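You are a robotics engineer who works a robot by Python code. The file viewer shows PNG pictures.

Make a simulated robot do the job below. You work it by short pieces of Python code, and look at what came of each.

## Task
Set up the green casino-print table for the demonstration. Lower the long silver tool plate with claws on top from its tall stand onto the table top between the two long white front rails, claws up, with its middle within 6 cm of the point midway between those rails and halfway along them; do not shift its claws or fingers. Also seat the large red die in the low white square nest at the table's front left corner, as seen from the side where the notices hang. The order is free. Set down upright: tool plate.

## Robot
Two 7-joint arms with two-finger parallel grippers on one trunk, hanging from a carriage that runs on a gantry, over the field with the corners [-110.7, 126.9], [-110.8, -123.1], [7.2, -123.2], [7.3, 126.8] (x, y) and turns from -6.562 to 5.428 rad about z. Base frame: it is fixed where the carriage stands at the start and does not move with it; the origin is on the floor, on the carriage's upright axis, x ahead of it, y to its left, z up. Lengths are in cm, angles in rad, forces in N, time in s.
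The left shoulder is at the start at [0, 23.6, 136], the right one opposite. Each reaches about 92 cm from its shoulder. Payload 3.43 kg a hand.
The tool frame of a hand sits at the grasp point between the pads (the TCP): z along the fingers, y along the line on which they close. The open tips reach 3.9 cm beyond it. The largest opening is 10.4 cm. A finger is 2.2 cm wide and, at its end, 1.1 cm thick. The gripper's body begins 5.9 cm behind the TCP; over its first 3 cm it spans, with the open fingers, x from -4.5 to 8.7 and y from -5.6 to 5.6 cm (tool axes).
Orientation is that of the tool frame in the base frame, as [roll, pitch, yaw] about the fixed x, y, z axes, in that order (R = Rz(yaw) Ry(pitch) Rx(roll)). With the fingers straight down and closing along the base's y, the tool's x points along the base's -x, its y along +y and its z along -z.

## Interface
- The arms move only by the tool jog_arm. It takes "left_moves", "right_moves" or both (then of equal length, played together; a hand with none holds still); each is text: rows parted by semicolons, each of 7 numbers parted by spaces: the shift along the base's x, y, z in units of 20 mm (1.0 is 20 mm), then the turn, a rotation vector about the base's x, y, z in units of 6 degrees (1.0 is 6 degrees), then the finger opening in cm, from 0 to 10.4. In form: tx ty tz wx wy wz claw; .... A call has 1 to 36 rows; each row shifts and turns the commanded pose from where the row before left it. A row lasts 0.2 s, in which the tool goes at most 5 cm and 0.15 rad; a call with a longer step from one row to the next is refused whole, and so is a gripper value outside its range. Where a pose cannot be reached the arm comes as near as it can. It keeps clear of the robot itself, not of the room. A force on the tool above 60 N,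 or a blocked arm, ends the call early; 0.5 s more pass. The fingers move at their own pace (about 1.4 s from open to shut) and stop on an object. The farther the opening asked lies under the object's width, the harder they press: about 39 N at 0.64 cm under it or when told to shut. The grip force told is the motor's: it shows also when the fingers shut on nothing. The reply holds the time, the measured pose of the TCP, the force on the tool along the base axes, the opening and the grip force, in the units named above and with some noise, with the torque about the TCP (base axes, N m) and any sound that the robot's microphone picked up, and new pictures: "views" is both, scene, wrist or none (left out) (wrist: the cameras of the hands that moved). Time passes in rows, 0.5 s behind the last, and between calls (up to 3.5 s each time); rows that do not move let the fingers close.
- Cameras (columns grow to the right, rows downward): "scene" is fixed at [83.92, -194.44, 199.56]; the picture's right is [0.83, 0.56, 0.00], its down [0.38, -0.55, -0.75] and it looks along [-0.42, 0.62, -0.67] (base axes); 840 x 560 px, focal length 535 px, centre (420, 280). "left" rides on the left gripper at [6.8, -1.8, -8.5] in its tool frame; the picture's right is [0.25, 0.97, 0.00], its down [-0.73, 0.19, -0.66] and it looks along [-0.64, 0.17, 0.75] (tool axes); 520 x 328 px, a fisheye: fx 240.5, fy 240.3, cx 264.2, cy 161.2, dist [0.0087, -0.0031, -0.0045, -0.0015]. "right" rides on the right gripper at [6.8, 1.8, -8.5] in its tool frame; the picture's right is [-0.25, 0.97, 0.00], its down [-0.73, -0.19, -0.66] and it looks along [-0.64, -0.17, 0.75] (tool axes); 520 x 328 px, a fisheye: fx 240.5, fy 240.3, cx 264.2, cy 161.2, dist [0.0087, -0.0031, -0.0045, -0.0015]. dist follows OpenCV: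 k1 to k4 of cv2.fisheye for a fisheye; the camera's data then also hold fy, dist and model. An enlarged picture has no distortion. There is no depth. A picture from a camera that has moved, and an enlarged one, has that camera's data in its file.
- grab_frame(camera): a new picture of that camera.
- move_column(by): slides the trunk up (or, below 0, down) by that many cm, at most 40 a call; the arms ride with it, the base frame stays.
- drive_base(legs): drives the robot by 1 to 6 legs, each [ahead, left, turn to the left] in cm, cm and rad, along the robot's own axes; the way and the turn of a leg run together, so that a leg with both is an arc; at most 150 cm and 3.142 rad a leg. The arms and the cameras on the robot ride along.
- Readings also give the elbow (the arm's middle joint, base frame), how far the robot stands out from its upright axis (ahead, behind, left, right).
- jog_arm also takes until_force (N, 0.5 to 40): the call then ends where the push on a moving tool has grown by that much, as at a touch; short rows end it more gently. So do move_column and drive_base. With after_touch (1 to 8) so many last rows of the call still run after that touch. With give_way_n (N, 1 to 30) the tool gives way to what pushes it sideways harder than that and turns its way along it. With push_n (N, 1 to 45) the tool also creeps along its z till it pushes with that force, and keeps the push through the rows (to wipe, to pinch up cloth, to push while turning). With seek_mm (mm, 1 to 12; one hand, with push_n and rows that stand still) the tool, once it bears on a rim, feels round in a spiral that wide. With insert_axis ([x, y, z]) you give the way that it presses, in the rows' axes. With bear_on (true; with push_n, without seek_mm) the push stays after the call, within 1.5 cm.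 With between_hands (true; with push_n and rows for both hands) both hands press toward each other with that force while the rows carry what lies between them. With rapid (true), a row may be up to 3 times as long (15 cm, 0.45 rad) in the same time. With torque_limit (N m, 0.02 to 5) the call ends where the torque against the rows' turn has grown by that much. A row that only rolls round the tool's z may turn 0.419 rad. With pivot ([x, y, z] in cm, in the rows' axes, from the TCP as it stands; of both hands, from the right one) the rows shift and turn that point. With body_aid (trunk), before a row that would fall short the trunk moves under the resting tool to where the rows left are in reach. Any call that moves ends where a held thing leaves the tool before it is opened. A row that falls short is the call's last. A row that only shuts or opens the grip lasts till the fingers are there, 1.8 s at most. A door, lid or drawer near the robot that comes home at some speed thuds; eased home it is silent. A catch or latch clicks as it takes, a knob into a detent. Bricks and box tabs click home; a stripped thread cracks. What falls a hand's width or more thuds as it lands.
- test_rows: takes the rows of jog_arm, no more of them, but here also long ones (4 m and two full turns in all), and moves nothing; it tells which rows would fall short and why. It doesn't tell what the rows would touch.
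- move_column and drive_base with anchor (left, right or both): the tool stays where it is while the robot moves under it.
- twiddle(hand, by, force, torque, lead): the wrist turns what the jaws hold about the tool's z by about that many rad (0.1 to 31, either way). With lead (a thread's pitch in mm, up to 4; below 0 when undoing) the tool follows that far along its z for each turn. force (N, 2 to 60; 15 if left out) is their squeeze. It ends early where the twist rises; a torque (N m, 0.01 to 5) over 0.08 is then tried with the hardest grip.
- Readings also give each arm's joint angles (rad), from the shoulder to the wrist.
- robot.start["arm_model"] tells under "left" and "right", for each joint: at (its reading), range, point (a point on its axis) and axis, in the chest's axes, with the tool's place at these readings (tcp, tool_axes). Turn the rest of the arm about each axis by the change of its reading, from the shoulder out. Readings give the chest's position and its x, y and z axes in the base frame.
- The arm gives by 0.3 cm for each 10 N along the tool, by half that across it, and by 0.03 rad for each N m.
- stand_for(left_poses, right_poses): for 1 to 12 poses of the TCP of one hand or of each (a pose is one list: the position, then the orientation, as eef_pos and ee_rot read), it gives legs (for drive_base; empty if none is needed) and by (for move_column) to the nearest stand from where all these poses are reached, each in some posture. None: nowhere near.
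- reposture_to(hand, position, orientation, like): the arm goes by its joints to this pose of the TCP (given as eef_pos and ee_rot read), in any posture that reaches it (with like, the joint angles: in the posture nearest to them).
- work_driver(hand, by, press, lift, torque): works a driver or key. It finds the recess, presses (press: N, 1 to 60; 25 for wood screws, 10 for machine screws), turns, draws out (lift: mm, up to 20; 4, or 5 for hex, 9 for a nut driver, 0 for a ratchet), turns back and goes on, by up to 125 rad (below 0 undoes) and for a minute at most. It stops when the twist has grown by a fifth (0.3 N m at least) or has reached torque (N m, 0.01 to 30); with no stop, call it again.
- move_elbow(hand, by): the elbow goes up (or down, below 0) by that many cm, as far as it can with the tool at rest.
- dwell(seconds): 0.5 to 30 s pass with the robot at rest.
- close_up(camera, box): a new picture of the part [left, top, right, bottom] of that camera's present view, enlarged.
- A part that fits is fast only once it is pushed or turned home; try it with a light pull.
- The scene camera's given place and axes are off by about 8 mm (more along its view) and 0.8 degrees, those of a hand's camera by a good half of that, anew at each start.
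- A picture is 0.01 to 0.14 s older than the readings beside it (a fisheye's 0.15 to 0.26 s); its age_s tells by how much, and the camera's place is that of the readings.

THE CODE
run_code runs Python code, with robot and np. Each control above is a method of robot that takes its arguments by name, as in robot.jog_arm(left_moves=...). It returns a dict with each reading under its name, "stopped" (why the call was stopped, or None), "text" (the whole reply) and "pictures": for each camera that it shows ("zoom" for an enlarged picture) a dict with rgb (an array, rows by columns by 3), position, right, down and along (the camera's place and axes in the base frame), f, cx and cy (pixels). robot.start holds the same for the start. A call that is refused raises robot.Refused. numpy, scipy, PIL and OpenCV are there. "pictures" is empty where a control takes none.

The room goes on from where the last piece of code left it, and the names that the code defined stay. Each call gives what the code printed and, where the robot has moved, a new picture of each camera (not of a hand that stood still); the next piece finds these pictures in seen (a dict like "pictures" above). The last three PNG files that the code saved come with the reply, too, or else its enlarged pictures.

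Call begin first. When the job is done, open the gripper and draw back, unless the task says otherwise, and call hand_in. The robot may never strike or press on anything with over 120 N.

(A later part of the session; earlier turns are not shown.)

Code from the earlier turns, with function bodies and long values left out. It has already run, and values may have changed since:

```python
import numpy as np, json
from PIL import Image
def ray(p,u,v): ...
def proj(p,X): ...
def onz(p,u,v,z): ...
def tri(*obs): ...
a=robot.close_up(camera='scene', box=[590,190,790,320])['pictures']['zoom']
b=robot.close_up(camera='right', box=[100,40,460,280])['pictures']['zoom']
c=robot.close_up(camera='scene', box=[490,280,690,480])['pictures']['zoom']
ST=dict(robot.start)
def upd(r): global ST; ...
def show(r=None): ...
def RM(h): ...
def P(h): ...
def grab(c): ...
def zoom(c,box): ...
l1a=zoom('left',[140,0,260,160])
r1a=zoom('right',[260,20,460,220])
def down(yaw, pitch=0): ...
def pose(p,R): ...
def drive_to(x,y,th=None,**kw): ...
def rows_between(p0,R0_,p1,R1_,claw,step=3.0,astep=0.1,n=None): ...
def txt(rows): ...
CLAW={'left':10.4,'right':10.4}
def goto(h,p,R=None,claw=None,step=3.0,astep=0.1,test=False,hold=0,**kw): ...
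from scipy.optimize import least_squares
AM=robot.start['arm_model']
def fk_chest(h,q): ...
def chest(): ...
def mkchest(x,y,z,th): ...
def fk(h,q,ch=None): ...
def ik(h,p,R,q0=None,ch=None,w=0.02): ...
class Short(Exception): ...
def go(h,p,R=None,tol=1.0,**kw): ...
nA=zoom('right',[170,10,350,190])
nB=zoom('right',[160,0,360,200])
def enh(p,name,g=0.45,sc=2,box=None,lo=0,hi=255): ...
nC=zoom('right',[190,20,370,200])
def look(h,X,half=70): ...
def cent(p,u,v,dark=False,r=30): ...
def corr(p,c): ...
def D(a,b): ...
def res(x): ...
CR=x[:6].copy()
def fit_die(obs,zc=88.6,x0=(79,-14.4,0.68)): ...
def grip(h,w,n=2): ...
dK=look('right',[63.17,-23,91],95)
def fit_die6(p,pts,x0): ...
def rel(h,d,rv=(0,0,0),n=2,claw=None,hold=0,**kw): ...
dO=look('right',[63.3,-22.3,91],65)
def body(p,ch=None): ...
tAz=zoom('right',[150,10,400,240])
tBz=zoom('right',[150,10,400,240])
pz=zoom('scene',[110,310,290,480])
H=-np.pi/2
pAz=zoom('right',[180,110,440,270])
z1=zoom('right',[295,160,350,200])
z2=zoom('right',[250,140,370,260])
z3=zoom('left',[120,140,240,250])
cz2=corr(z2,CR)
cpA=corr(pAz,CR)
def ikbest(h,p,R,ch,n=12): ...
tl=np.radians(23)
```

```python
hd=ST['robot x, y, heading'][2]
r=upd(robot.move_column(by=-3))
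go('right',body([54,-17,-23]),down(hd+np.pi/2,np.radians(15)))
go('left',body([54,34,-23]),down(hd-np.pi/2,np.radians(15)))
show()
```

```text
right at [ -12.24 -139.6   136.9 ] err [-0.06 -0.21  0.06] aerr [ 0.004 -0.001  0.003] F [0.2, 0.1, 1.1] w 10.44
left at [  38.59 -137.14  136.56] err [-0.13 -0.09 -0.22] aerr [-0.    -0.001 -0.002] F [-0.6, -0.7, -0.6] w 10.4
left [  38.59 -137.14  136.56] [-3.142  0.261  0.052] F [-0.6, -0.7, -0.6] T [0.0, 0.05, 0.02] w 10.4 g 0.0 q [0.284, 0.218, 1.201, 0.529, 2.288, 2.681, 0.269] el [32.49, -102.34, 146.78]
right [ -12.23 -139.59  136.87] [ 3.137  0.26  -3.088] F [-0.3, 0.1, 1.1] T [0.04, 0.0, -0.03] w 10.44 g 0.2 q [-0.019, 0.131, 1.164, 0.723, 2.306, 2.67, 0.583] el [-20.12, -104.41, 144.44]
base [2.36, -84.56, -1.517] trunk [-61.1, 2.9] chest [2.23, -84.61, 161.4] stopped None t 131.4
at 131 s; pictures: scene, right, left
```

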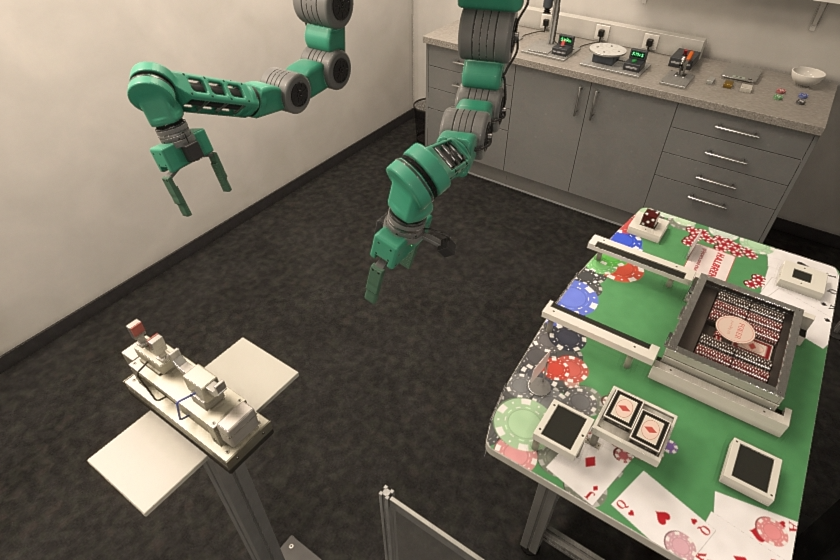

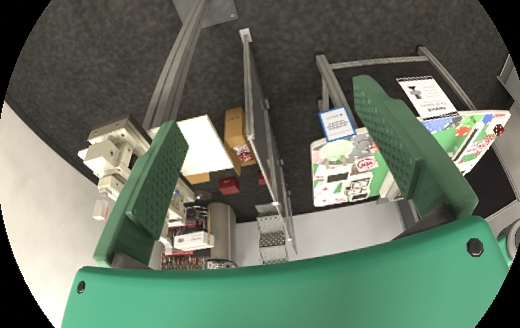

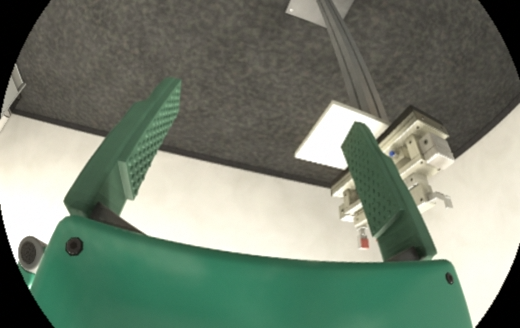

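```python
n1=zoom('right',[312,100,362,150]); n2=zoom('right',[392,68,462,128])
Image.fromarray(np.hstack([n1['rgb'][::-1,::-1],n2['rgb'][::-1,::-1]])).save('notices.png')
sR1=zoom('right',[70,110,180,230]); sL1=zoom('left',[370,100,470,230])
r=drive_to(6.5,-109.5,H); show()
Image.fromarray(np.hstack([sR1['rgb'],sL1['rgb']])).save('sides.png')
```

```text
left [  39.41 -164.42  136.59] [ 3.141  0.262 -0.004] F [-0.3, -0.1, 0.3] T [0.0, -0.01, -0.03] w 10.4 g 0.1 q [0.284, 0.216, 1.203, 0.529, 2.286, 2.681, 0.271] el [35.2, -129.43, 147.05]
right [ -11.55 -163.83  136.81] [3.138 0.261 3.137] F [-0.1, 0.2, -0.2] T [-0.01, -0.03, -0.05] w 10.44 g 0.0 q [-0.017, 0.133, 1.161, 0.723, 2.309, 2.667, 0.585] el [-17.58, -128.57, 144.63]
base [6.09, -109.86, -1.581] trunk [-62.8, 1.2] chest [6.22, -109.85, 161.46] stopped None t 133.8
at 134 s; pictures: scene, right, left, notices.png, sides.png
```

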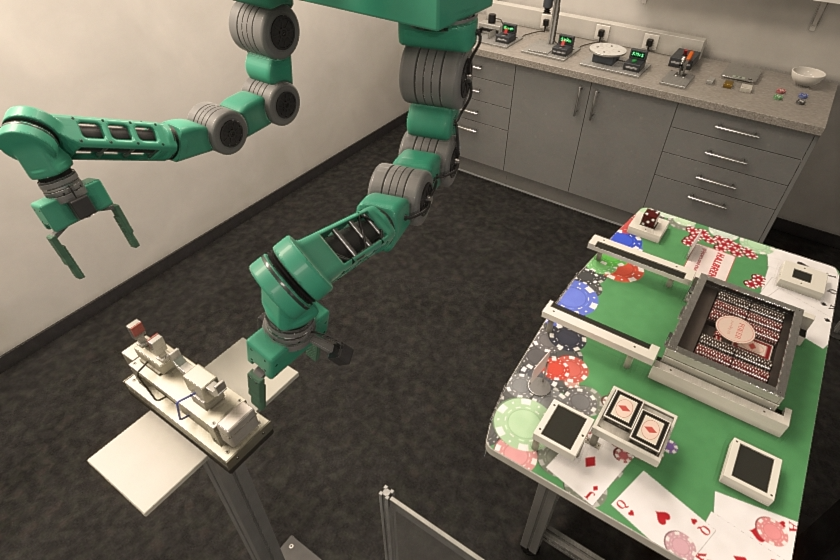

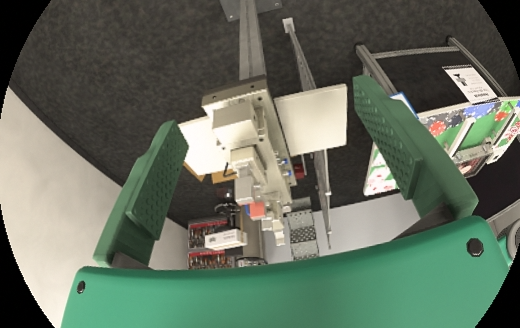

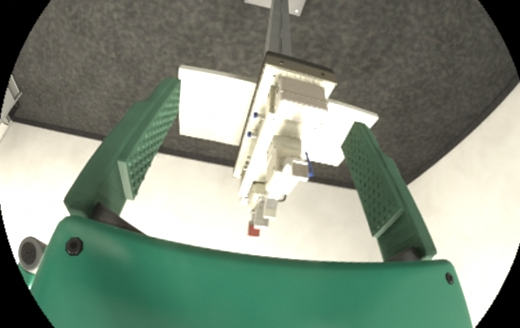

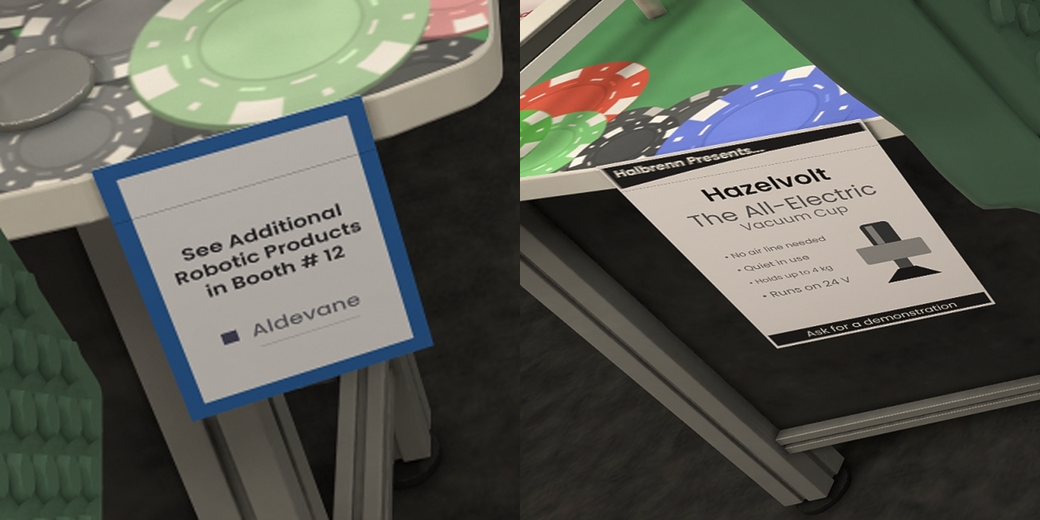

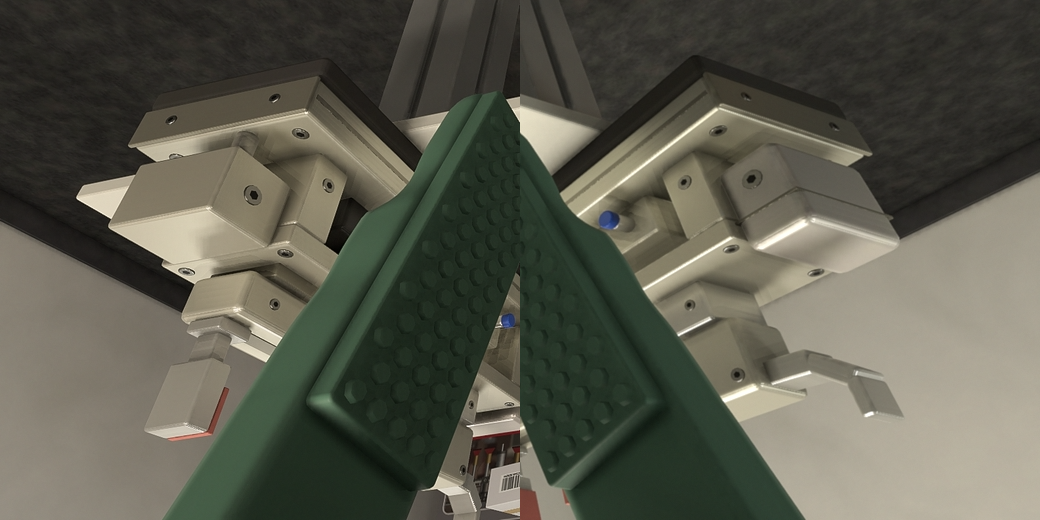

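```python
robot.dwell(seconds=0.5)
eR1=zoom('right',[180,65,320,225]); eL1=zoom('left',[225,40,365,200])
Image.fromarray(eR1['rgb']).resize((1040,1040),Image.BICUBIC).save('eR1.png')
Image.fromarray(eL1['rgb']).resize((1040,1040),Image.BICUBIC).save('eL1.png')
pz2=zoom('scene',[165,350,285,480])
Image.fromarray(pz2['rgb']).save('pz2.png')
```

```text
at 134 s; pictures: scene, eR1.png, eL1.png, pz2.png
```

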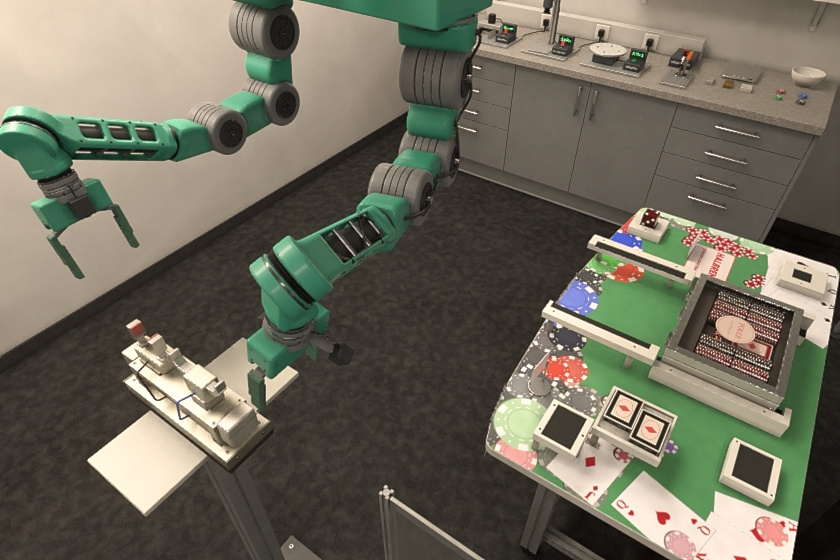

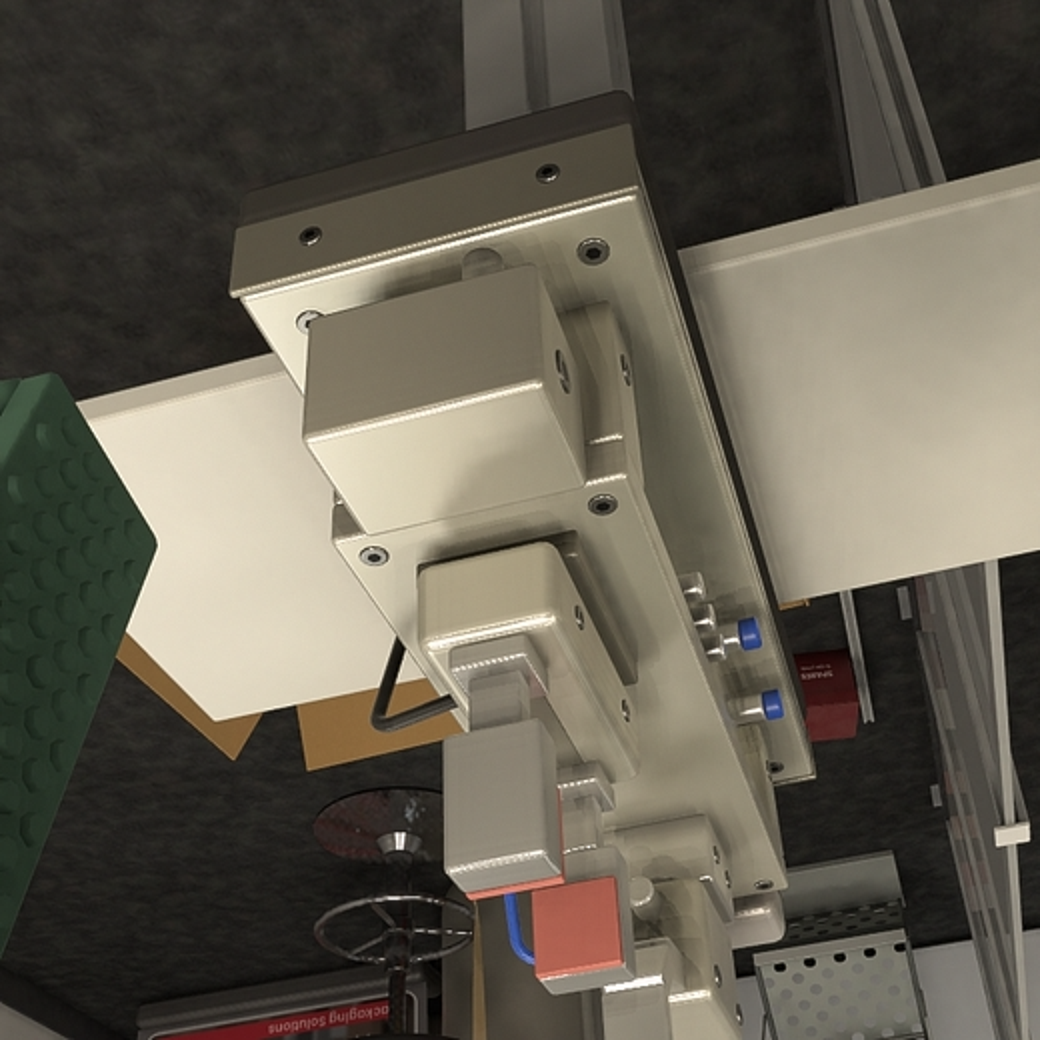

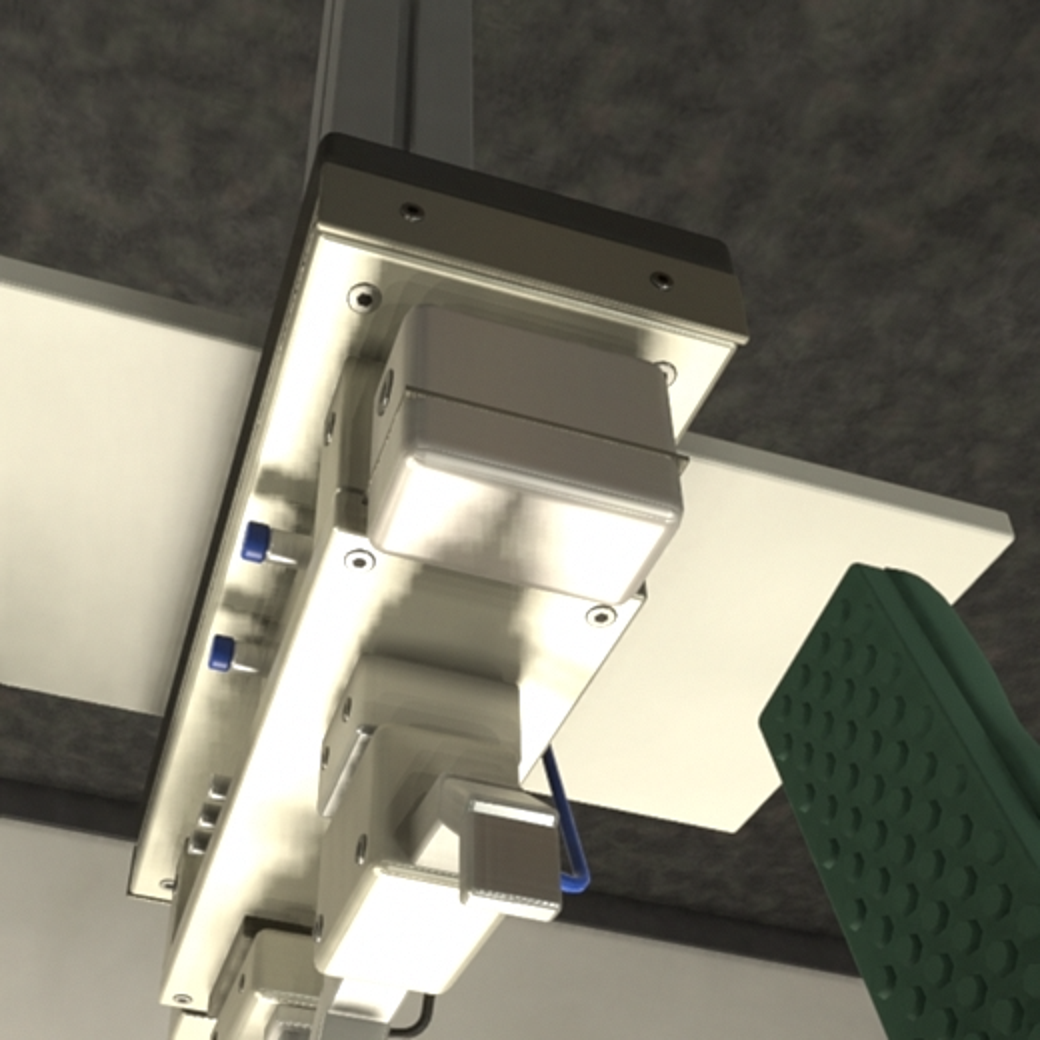

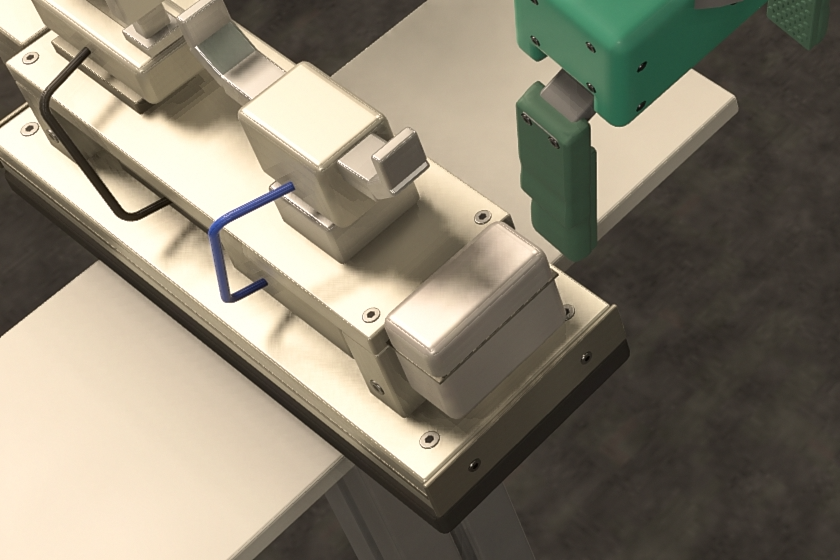

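```python
O={}
def add(pic,cam,sc,d):
    for k,uv in d.items(): O.setdefault(k,[]).append((pic,cam,np.array(uv)/sc))
add(eR1,'R',2,{'T-+':(603,505),'T--':(374,556),'T++':(763,885),'B-+':(593,251),'B--':(309,321),'B++':(774,768),'E-+':(547,173),'E--':(310,236),'K-+':(562,371),'P-+':(626,369),'G1':(579,617),'G2':(626,710)})
add(eL1,'L',2,{'T++':(359,562),'T+-':(601,617),'T-+':(182,999),'B++':(364,298),'B+-':(664,374),'B-+':(168,884),'E++':(412,212),'E+-':(661,280),'K++':(386,388),'P++':(330,427),'C2':(361,851),'C1':(318,927)})
add(z2,'R',2,{'T-+':(284,521),'B-+':(162,317),'K-+':(158,480),'P-+':(276,342),'G1':(367,618),'G2':(584,585)})
add(z3,'L',2,{'T++':(738,584),'T+-':(721,715),'B++':(875,400),'K++':(858,508),'P++':(764,423),'C1':(369,780),'C2':(548,803)})
add(sR1,'R',1,{'E-+':(275,97),'E--':(171,119),'B-+':(300,133),'K-+':(253,195),'P-+':(328,185),'T-+':(285,253),'T--':(186,272),'G1':(274,304)})
add(sL1,'L',1,{'E++':(226,97),'E+-':(315,126),'B++':(197,131),'K++':(232,179),'P++':(164,182),'T++':(211,248),'T+-':(297,272),'C2':(218,375)})
add(pz2,'S',1,{'T++':(482,217),'T+-':(371,315),'T--':(30,58),'B+-':(429,439),'B--':(30,129),'B++':(568,312),'E++':(586,358),'E+-':(474,465)})
add(pAz,'R',1,{'C1':(371,295),'C2':(415,289)})
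# table points tie the scene camera in
add(a,'S',1,{'n-':(233,171),'n+':(264,122),'rl1':(59,218),'rl2':(363,328)})
add(c,'S',1,{'rr1':(318,87),'rr2':(544,187)})
add(nA,'R',1,{'n-':(180.3,334),'n+':(417.7,277.3)});add(nB,'R',1,{'n-':(151.7,302),'n+':(409.8,235.2)});add(nC,'R',1,{'n-':(212,273.3),'n+':(461.5,329.5)})
add(dK,'R',1,{'n-':(218.5,125.7)}); add(dO,'R',1,{'n-':(125.5,300),'n+':(440.5,219)})
add(l1a,'L',1,{'n-':(134,99),'n+':(273,143)})
add(tAz,'R',1,{'rr1':(161.5,193.5),'rr2':(229,373)});add(tBz,'R',1,{'rl1':(349,150),'rl2':(360.5,353)})
add(r1a,'R',1,{'rl1':(453,139),'rl2':(372,329),'rr1':(54,238),'rr2':(80,382)})
def bundle(O):
    names=list(O); pics={}
    for k in names:
        for p,cam,uv in O[k]:
            if cam!='S': pics.setdefault(id(p),len(pics))
    X0=np.array([tri(*[(p,*uv) for p,cam,uv in O[k]])[0] for k in names])
    ci={'R':0,'L':1,'S':2}; n=len(names)
    def f(x):
        C=x[:18].reshape(3,6); X=x[18:18+3*n].reshape(n,3); dv=x[18+3*n:].reshape(-1,6); out=[]; cache={}
        for i,k in enumerate(names):
            for p,cam,uv in O[k]:
                if id(p) not in cache:
                    q=corr(p,C[ci[cam]])
                    if cam!='S': q=corr(q,dv[pics[id(p)]])
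                    cache[id(p)]=q
                out+=list((proj(cache[id(p)],X[i])-uv)/0.8)
        out+=list((C[0,:3]-CR[:3])/0.2)+list((C[0,3:]-CR[3:])/0.004)+list(C[1,:3]/0.3)+list(C[1,3:]/0.006)+list(C[2,:3]/0.8)+list(C[2,3:]/0.012)
        out+=list((dv[:,:3]/0.1).ravel())+list((dv[:,3:]/0.001).ravel())
        return np.array(out)
    s=least_squares(f,np.r_[CR,np.zeros(12),X0.ravel(),np.zeros(6*len(pics))],loss='soft_l1',max_nfev=25)
    x=s.x; C=x[:18].reshape(3,6); X=x[18:18+3*n].reshape(n,3); dv=x[18+3*n:].reshape(-1,6)
    def fix(p,cam):
        q=corr(p,C[ci[cam]])
        return corr(q,dv[pics[id(p)]]) if id(p) in pics else q
    print('cost',2*s.cost,len(s.fun)-len(x),'max',np.abs(s.fun).max()); print(C)
    return dict(zip(names,X)),C,fix
XP,CC,fix=bundle(O)
for k,v in XP.items(): print(k,v.round(2))
PIC={'eR1':(eR1,'R',2),'z2':(z2,'R',2),'sR1':(sR1,'R',1),'eL1':(eL1,'L',2),'z3':(z3,'L',2),'sL1':(sL1,'L',1),'pz2':(pz2,'S',1)}
def T(n,**kw):
    r=tri(*[(fix(*PIC[k][:2]),uv[0]/PIC[k][2],uv[1]/PIC[k][2]) for k,uv in kw.items()]); print(n,r); return r[0]
T('-blk top out +y',eR1=(541,383),z2=(88,562),sR1=(211,205))
T('-blk top out -y',eR1=(305,441),z2=(146,695),sR1=(109,225))
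T('-blk bot out +y',eR1=(535,265),z2=(89,435),sR1=(238,146))
T('-blk top in +y',eR1=(586,485),z2=(241,535),sR1=(268,246))
T('-cap top +y',eR1=(638,187),z2=(85,286),sR1=(305,110))
T('-cap top -y',eR1=(230,292),sR1=(128,143))
T('-rubber +y',eR1=(630,92),z2=(94,174),sR1=(328,58))
T('+cap top +y',eL1=(317,226),pz2=(616,306),sL1=(182,113))
T('+cap top -y',eL1=(748,341),pz2=(427,487),sL1=(352,155))
T('+rubber +y',eL1=(328,132),z3=(953,270),pz2=(630,352),sL1=(177,55))
T('claw +y',eL1=(470,900),pz2=(414,132),sL1=(345,412))
T('claw -y',eL1=(560,912),pz2=(381,160),sL1=(384,415))
T('finger +y',eR1=(545,852),z2=(328,952))
T('+blk top +y',eL1=(412,455),sL1=(288,217),pz2=(541,250))
T('+blk top -y',eL1=(682,520),pz2=(432,358),sL1=(380,240))
T('+blk seam +y',eL1=(405,388),z3=(907,572),sL1=(277,187),pz2=(560,272))
T('+blk seam -y',eL1=(690,459),pz2=(440,382),sL1=(373,216))
T('+blk bot +y',eL1=(418,305),z3=(920,483),sL1=(250,145),pz2=(566,325))
```

```text
cost 74.63664729106591 98 max 5.75634564469965
[[-0.08  -0.086  0.223 -0.005  0.004  0.007]
 [-0.241  0.107 -0.049  0.003  0.003  0.003]
 [ 0.059  0.063 -0.88  -0.002 -0.002 -0.007]]
T-+ [   4.92 -167.23  122.22]
T-- [   4.95 -172.85  122.21]
T++ [  27.31 -167.31  122.28]
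B-+ [   2.61 -166.42  116.42]
B-- [   2.62 -173.63  116.35]
B++ [  29.63 -166.48  116.53]
E-+ [   1.13 -167.06  115.09]
E-- [   1.1  -173.05  115.14]
K-+ [   2.23 -167.3   120.48]
P-+ [   5.22 -166.4   117.89]
G1 [   6.31 -168.31  124.18]
G2 [  10.72 -168.29  124.19]
T+- [  27.32 -172.89  122.32]
B+- [  30.03 -173.77  117.12]
E++ [  31.2  -167.15  115.32]
E+- [  31.19 -173.11  115.34]
K++ [  29.74 -167.1   119.64]
P++ [  27.03 -166.49  117.94]
C2 [  24.52 -168.36  127.74]
C1 [  20.94 -168.34  127.72]
n- [ 63.44 -26.41  89.22]
n+ [ 63.44 -17.88  89.2 ]
rl1 [ 55.25 -47.68  94.11]
rl2 [ 78.17 -47.73  94.19]
rr1 [ 55.33 -87.21  94.29]
rr2 [ 78.05 -87.23  94.24]
-blk top out +y (array([   0.62, -167.39,  122.26]), [0.03, 0.06, 0.08])
-blk top out -y (array([   0.58, -172.59,  122.31]), [0.04, 0.04, 0.07])
-blk bot out +y (array([   0.61, -167.36,  118.75]), [0.01, 0.04, 0.05])
-blk top in +y (array([   3.99, -167.36,  122.32]), [0.02, 0.02, 0.02])
-cap top +y (array([   1.15, -164.96,  116.45]), [0.03, 0.0, 0.03])
-cap top -y (array([   1.17, -175.11,  116.27]), [0.04, 0.04])
-rubber +y (array([   1.32, -164.92,  112.65]), [0.04, 0.04, 0.04])
+cap top +y (array([  30.57, -164.99,  116.12]), [0.21, 0.27, 0.43])
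+cap top -y (array([  31.09, -175.12,  116.58]), [0.03, 0.08, 0.05])
+rubber +y (array([  31.04, -165.07,  112.81]), [0.03, 0.1, 0.07, 0.1])
claw +y (array([  28.47, -169.28,  130.88]), [0.13, 0.11, 0.08])
claw -y (array([  28.75, -170.88,  130.96]), [0.1, 0.07, 0.14])
finger +y (array([   4.79, -168.99,  130.68]), [0.02, 0.02])
+blk top +y (array([  30.93, -167.31,  122.88]), [0.04, 0.07, 0.07])
+blk top -y (array([  31.  , -172.94,  122.75]), [0.15, 0.05, 0.1])
+blk seam +y (array([  31.23, -167.05,  121.38]), [0.03, 0.06, 0.05, 0.05])
+blk seam -y (array([  31.24, -173.09,  121.39]), [0.03, 0.04, 0.04])
+blk bot +y (array([  31.08, -167.42,  118.29]), [0.09, 0.07, 0.14, 0.16])
at 134 s; pictures: none, as the robot has not moved
```

```python
PIC.update({'tAz':(tAz,'R',1),'tBz':(tBz,'R',1),'r1a':(r1a,'R',1),'a':(a,'S',1),'c':(c,'S',1),'b':(b,'R',1)})
def crop(p,box,sc=4):
    return np.array(Image.fromarray(p['rgb'][box[1]:box[3],box[0]:box[2]]).resize(((box[2]-box[0])*sc,(box[3]-box[1])*sc),Image.BICUBIC))
Image.fromarray(np.vstack([np.hstack([crop(tAz,[120,130,220,230]),crop(tAz,[200,330,300,430]),crop(r1a,[20,185,120,285])]),np.hstack([crop(tBz,[280,80,380,180]),crop(tBz,[290,320,390,420]),crop(r1a,[390,80,490,180])])])).save('railcrop.png')
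rz1=zoom('scene',[535,290,615,350]); Image.fromarray(rz1['rgb']).save('rz1.png')
rz2=zoom('scene',[580,225,660,285]); Image.fromarray(rz2['rgb']).save('rz2.png')
```

```text
at 134 s; pictures: railcrop.png, rz1.png, rz2.png
```

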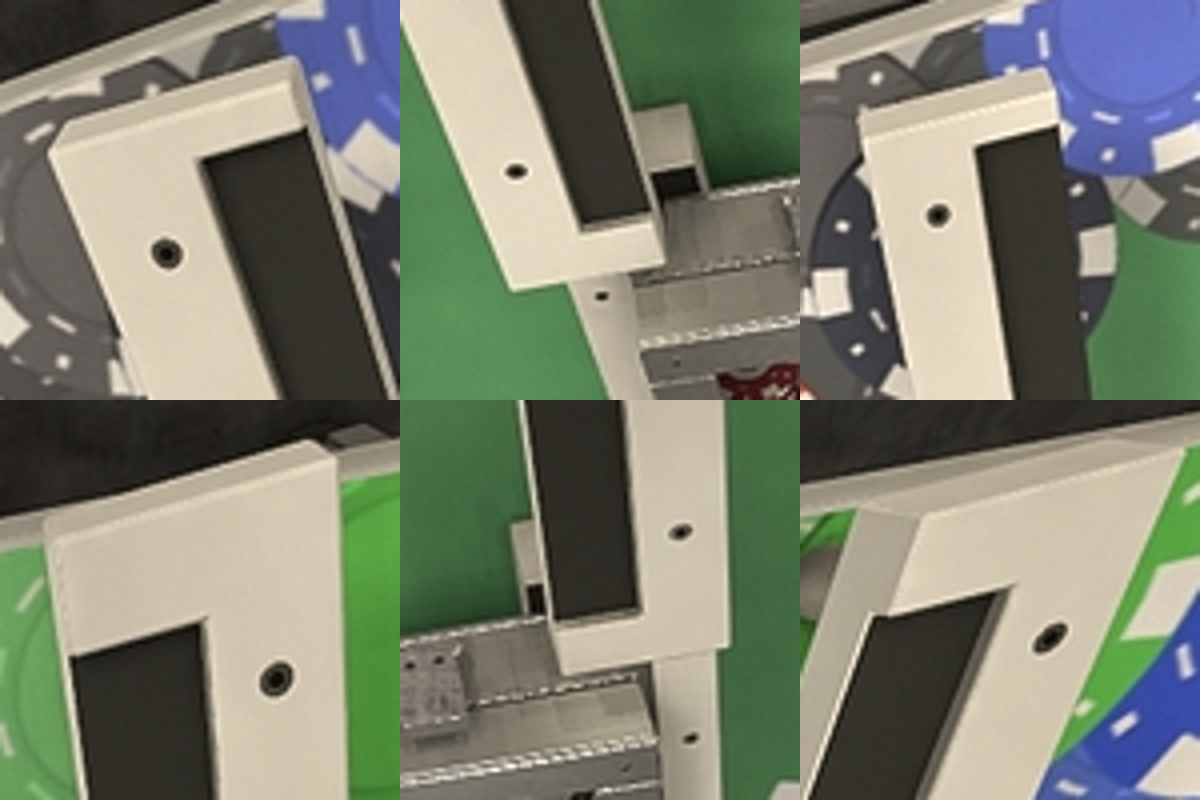

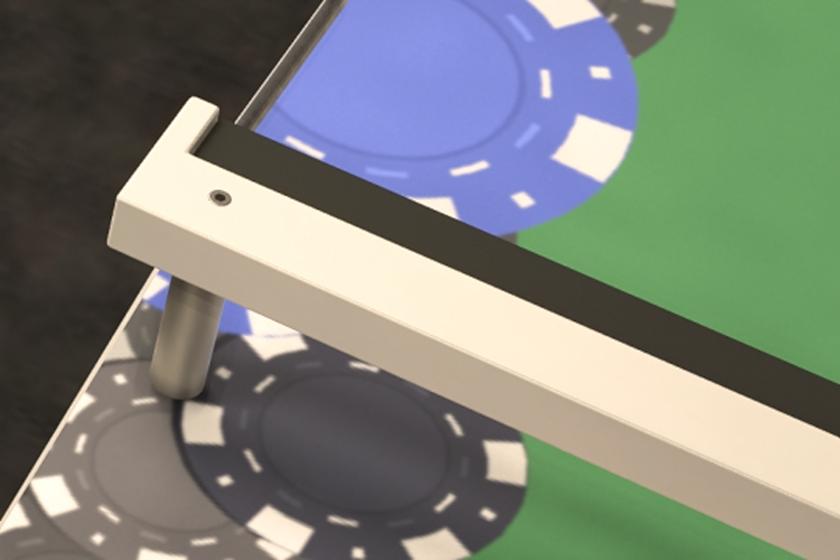

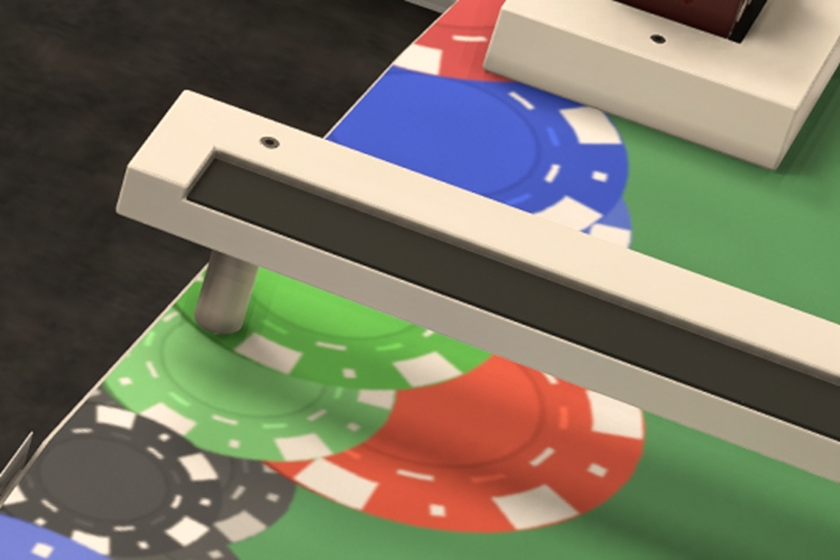

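```python
PIC.update({'rz1':(rz1,'S',1),'rz2':(rz2,'S',1)})
T('R inner front top',tAz=(120+296/4,130+92/4),r1a=(20+(1057-800)/4,185+93/4),rz1=(193,96))
T('R outer front top',tAz=(120+50/4,130+156/4),r1a=(20+(865-800)/4,185+141/4),rz1=(118,198))
T('R pad inner front',tAz=(120+307/4,130+128/4),r1a=(20+(1059-800)/4,185+127/4))
T('R inner back top',tAz=(200+(662-400)/4,330+262/4),c=(615,188))
T('L inner front top',tBz=(280+56/4,80+(542-400)/4),r1a=(390+(921-800)/4,80+(516-400)/4),rz2=(128,167))
T('L outer front top',tBz=(280+337/4,80+(460-400)/4),r1a=(390+(1186-800)/4,80+(450-400)/4),rz2=(187,89))
T('L inner front bottom',r1a=(390+(857-800)/4,80+(511-400)/4),rz2=(117,211))
T('L pad inner front',tBz=(280+70/4,80+(657-400)/4),r1a=(390+(876-800)/4,80+(617-400)/4),rz2=(187,199))
T('L inner back top',tBz=(290+(563-400)/4,320+(674-400)/4),a=(425,380))
T('case corner R',tAz=(200+(678-400)/4,330+363/4),c=(651,187))
T('case corner L',tBz=(290+(626-400)/4,320+(768-400)/4),a=(481,367))
T('table marks',tAz=(346,186),tBz=(146,243),rz1=(593,148))
T('table marks',tAz=(409,131),tBz=(184,200))
```

```text
R inner front top (array([ 52.92, -83.51,  94.2 ]), [0.07, 0.02, 0.1])
R outer front top (array([ 52.87, -88.82,  94.17]), [0.02, 0.08, 0.06])
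R pad inner front (array([ 53.77, -83.52,  94.21]), [0.08, 0.08])
R inner back top (array([ 83.51, -83.69,  94.32]), [0.02, 0.02])
L inner front top (array([ 51.7 , -51.68,  93.99]), [0.04, 0.03, 0.05])
L outer front top (array([ 51.72, -46.39,  94.1 ]), [0.02, 0.02, 0.01])
L inner front bottom (array([ 51.77, -51.94,  92.29]), [0.04, 0.04])
L pad inner front (array([ 53.91, -51.65,  93.6 ]), [0.01, 0.05, 0.06])
L inner back top (array([ 83.31, -51.62,  94.57]), [0.04, 0.04])
case corner R (array([ 86.2 , -83.86,  96.41]), [0.01, 0.01])
case corner L (array([ 86.23, -50.24,  96.34]), [0.04, 0.04])
table marks (array([ 62.12, -69.84,  85.96]), [0.19, 0.13, 0.1])
table marks (array([ 58.41, -63.7 ,  85.94]), [0.01, 0.01])
at 134 s; pictures: none, as the robot has not moved
```

```python
CRr,CLl,CS=CC
thR,thL=np.radians(20),np.radians(25)
RR=down(0.0,thR); RL=down(-np.pi,thL)
dR=RR.apply([0,0,1]); dL_=RL.apply([0,0,1])
GR=np.array([2.5,-170.0,119.0])-3.9*dR; GL=np.array([29.5,-170.1,118.9])-3.9*dL_
print(GR,GL,dR,dL_)
r=upd(robot.move_column(by=-6))
go('right',GR-12*dR,RR,claw=9.0,step=2)
go('left',GL-12*dL_,RL,claw=9.0,step=2)
go('right',GR-8*dR,RR,step=1.5)
go('left',GL-8*dL_,RL,step=1.5)
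show()
robot.dwell(seconds=0.5)
eR2=zoom('right',[170,30,350,210]); eL2=zoom('left',[170,30,350,210])
Image.fromarray(eR2['rgb']).resize((1040,1040),Image.BICUBIC).save('eR2.png')
Image.fromarray(eL2['rgb']).resize((1040,1040),Image.BICUBIC).save('eL2.png')
```

```text
[   1.166 -170.     122.665] [  31.148 -170.1    122.435] [ 0.342  0.    -0.94 ] [-0.423 -0.    -0.906]
right at [  -2.82 -169.92  134.02] err [0.12 0.08 0.08] aerr [ 0.002  0.004 -0.002] F [0.8, -0.2, -0.6] w 8.98
left at [  36.24 -170.18  133.28] err [ 0.02 -0.08 -0.03] aerr [ 0.005 -0.     0.001] F [-0.4, -0.2, -1.1] w 9.0
right at [  -1.66 -170.14  130.06] err [-0.09 -0.14 -0.12] aerr [ 0.004 -0.003 -0.003] F [-0.4, 0.6, -0.1] w 8.98
left at [  34.68 -170.15  129.67] err [ 0.15 -0.05 -0.02] aerr [-0.001  0.005 -0.001] F [-0.2, -0.1, 0.4] w 9.0
left [  34.68 -170.15  129.67] [ 3.14   0.441 -0.002] F [-0.2, -0.1, 0.4] T [0.0, 0.03, -0.01] w 9.0 g 0.1 q [0.243, 0.517, 0.803, 0.564, 2.588, 2.541, 0.482] el [35.4, -134.08, 141.25]
right [  -1.65 -170.15  130.08] [3.137 0.352 3.137] F [0.7, -0.3, -0.1] T [0.02, -0.01, 0.02] w 8.98 g 0.0 q [-0.148, 0.531, 0.721, 0.689, 2.604, 2.393, 0.929] el [-14.04, -133.83, 140.07]
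base [6.09, -109.88, -1.581] trunk [-56.8, 7.2] chest [6.01, -109.75, 155.55] stopped None t 140.8
at 141 s; pictures: scene, right, left, eR2.png, eL2.png
```

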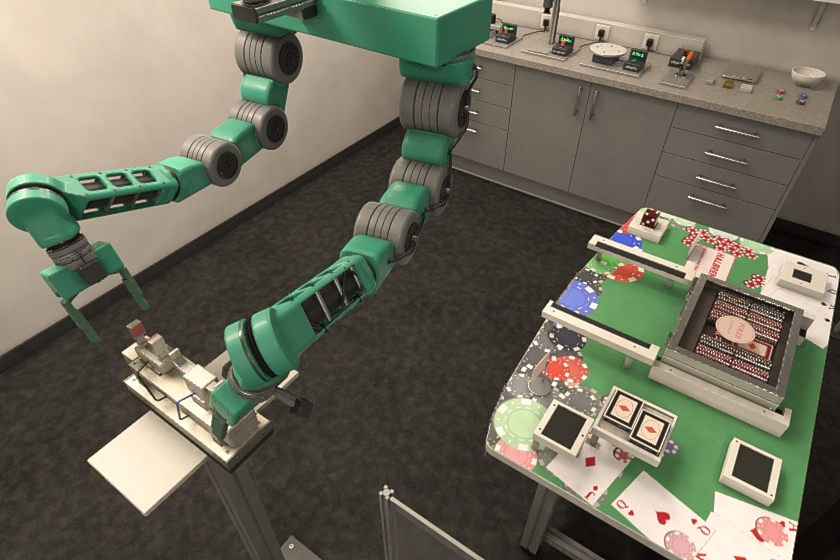

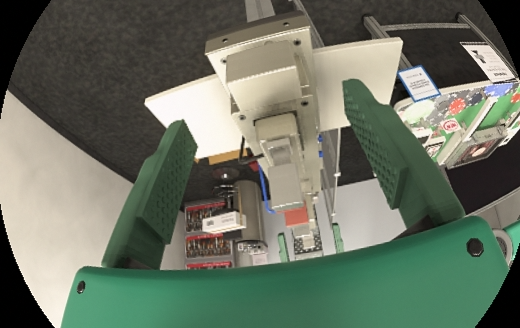

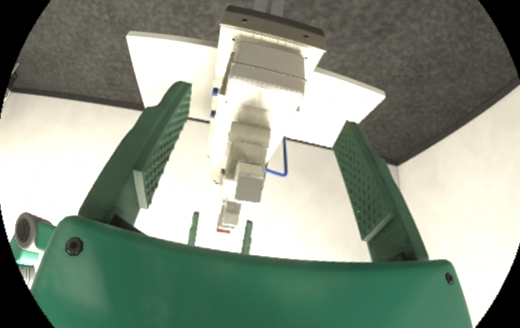

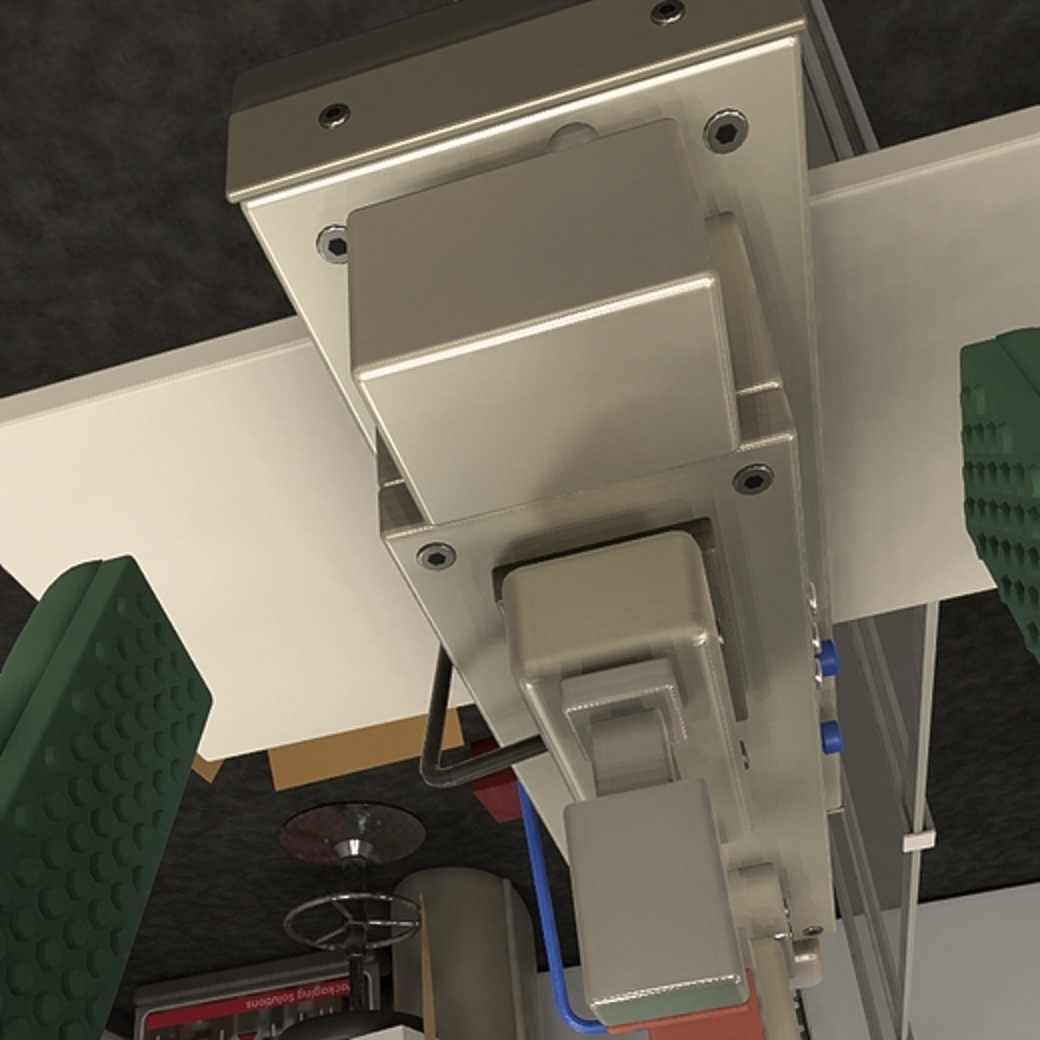

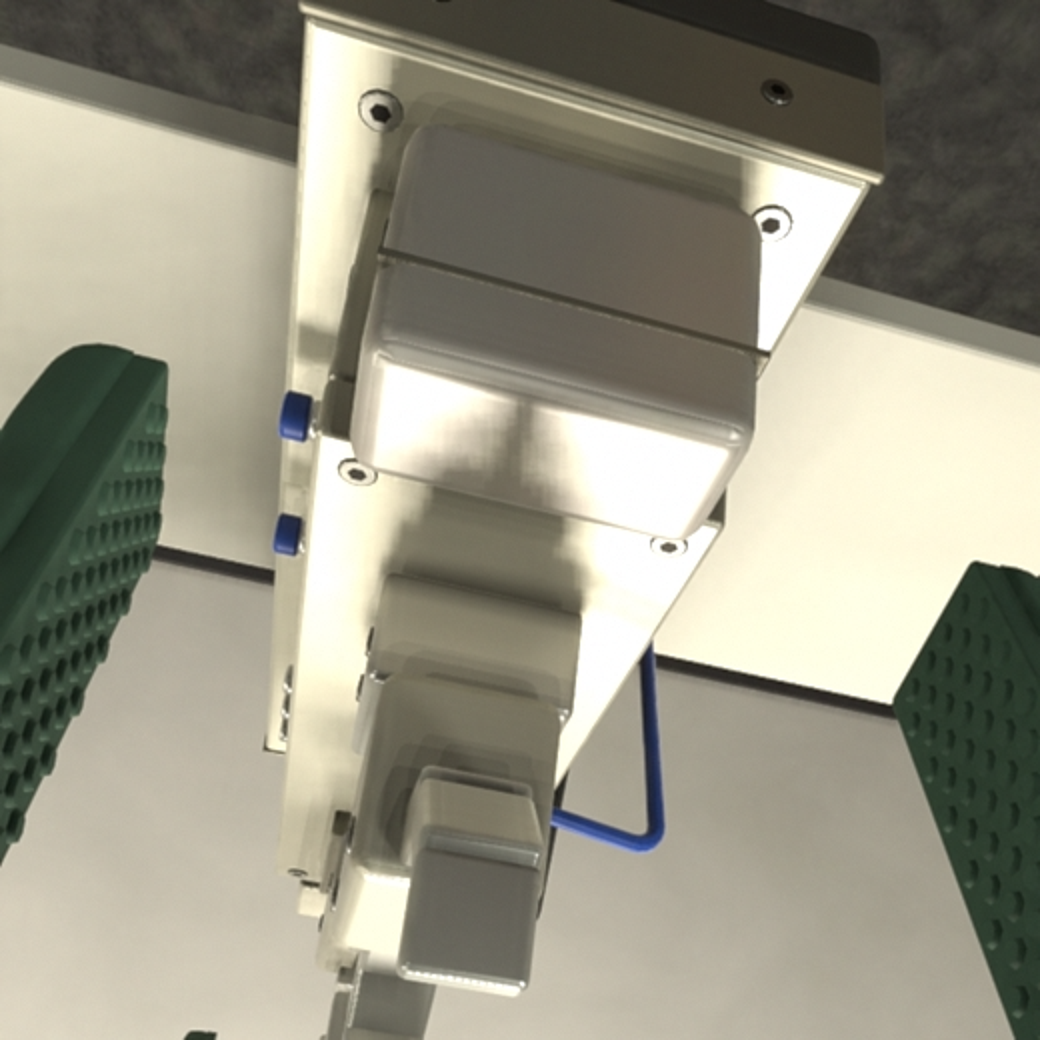

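```python
O['B+-']=[o for o in O['B+-'] if o[0] is not eL1]
add(eR2,'R',2,{'T-+':(753,481),'T--':(436,557),'T++':(813,931),'B-+':(726,132),'B--':(337,245),'E-+':(667,12),'E--':(333,115)})
add(eL2,'L',2,{'T++':(357,473),'T+-':(669,547),'T-+':(297,873),'B++':(380,111),'B+-':(771,223),'E+-':(777,91)})
XP,CC,fix=bundle(O); CRr,CLl,CS=CC
for k in ['T-+','T--','T++','T+-','B-+','B--','B++','B+-','E-+','E--','E++','E+-']: print(k,XP[k].round(2))
PIC.update({'eR2':(eR2,'R',2),'eL2':(eL2,'L',2)})
T('-blk top out +y',eR1=(541,383),z2=(88,562),sR1=(211,205),eR2=(716,274))
T('-blk top out -y',eR1=(305,441),z2=(146,695),sR1=(109,225),eR2=(354,376))
T('-blk top in +y',eR1=(586,485),z2=(241,535),sR1=(268,246),eR2=(740,449))
T('+blk seam +y',eL1=(405,388),z3=(907,572),sL1=(277,187),pz2=(560,272),eL2=(379,250))
T('+blk seam -y',eL1=(690,459),pz2=(440,382),sL1=(373,216),eL2=(771,354))
T('claw +y',eL1=(470,900),pz2=(414,132),sL1=(345,412),eL2=(402,968))
T('claw bend +y',eL1=(472,800),pz2=(428,163),sL1=(330,375),eL2=(416,840))
T('claw bend -y',eL1=(558,817),pz2=(392,194),eL2=(541,857))
def both(pL,pR,RL_=None,RR_=None,cl=None,cr=None,step=1.0,astep=0.05,**kw):
    cl=CLAW['left'] if cl is None else cl; cr=CLAW['right'] if cr is None else cr
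    RL_=RL_ or RM('left'); RR_=RR_ or RM('right')
    n=max(len(rows_between(P('left'),RM('left'),pL,RL_,cl,step,astep)),len(rows_between(P('right'),RM('right'),pR,RR_,cr,step,astep)))
    a_=rows_between(P('left'),RM('left'),pL,RL_,cl,n=n); b_=rows_between(P('right'),RM('right'),pR,RR_,cr,n=n)
    CLAW['left']=cl;CLAW['right']=cr
    r=upd(robot.jog_arm(left_moves=txt(a_),right_moves=txt(b_),**kw)); brief(); 
    if 'out of reach' in r['text']: print(r['text'])
    return r
def brief():
    for h in('left','right'): print(h,P(h),np.round(ST[h+'_ee_rot'],3),'F',ST[h+'_contact_force'],'T',ST[h+'_torque'],'w',ST[h+'_gripper_width'],'g',ST[h+'_grip_force'])
    if ST['stopped']: print('STOPPED',ST['stopped'])
both(GL-4*dL_,GR-4*dR,RL,RR,until_force=4)
robot.dwell(seconds=0.5)
s4=zoom('scene',[60,250,330,470]); 
```

```text
cost 263.55557067095737 122 max 17.25385441034973
[[-0.076 -0.1    0.103 -0.005  0.003  0.004]
 [-0.247  0.077  0.116  0.002  0.003  0.001]
 [-0.127  0.116 -0.42  -0.002 -0.001 -0.006]]
T-+ [   4.87 -167.32  122.12]
T-- [   4.72 -172.86  122.25]
T++ [  27.36 -167.31  122.24]
T+- [  27.44 -172.84  122.35]
B-+ [   2.54 -166.52  116.3 ]
B-- [   2.34 -173.77  116.53]
B++ [  29.63 -166.52  116.52]
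B+- [  30.69 -173.45  117.74]
E-+ [   0.92 -167.12  115.14]
E-- [   0.86 -173.08  115.25]
E++ [  31.32 -167.04  115.51]
E+- [  31.34 -172.97  115.55]
-blk top out +y (array([   0.53, -167.48,  122.17]), [0.04, 0.07, 0.06, 0.05])
-blk top out -y (array([   0.52, -172.72,  122.22]), [0.04, 0.03, 0.06, 0.02])
-blk top in +y (array([   3.94, -167.46,  122.22]), [0.01, 0.02, 0.02, 0.02])
+blk seam +y (array([  31.27, -167.05,  121.39]), [0.06, 0.08, 0.05, 0.15, 0.08])
+blk seam -y (array([  31.33, -173.01,  121.45]), [0.06, 0.11, 0.06, 0.04])
claw +y (array([  28.56, -169.24,  130.84]), [0.15, 0.12, 0.08, 0.06])
claw bend +y (array([  28.75, -169.2 ,  129.09]), [0.18, 0.06, 0.17, 0.06])
claw bend -y (array([  28.84, -170.89,  129.05]), [0.08, 0.11, 0.04])
left [  32.66 -170.    126.15] [-3.137  0.433  0.002] F [0.4, -0.2, 0.4] T [0.0, 0.02, 0.01] w 9.0 g 0.0
right [  -0.29 -169.63  126.52] [-3.134  0.349 -3.14 ] F [-0.5, -0.5, -0.2] T [0.01, -0.02, -0.01] w 8.98 g 0.1
at 144 s; pictures: scene, right, left, 195_zoom.png
```

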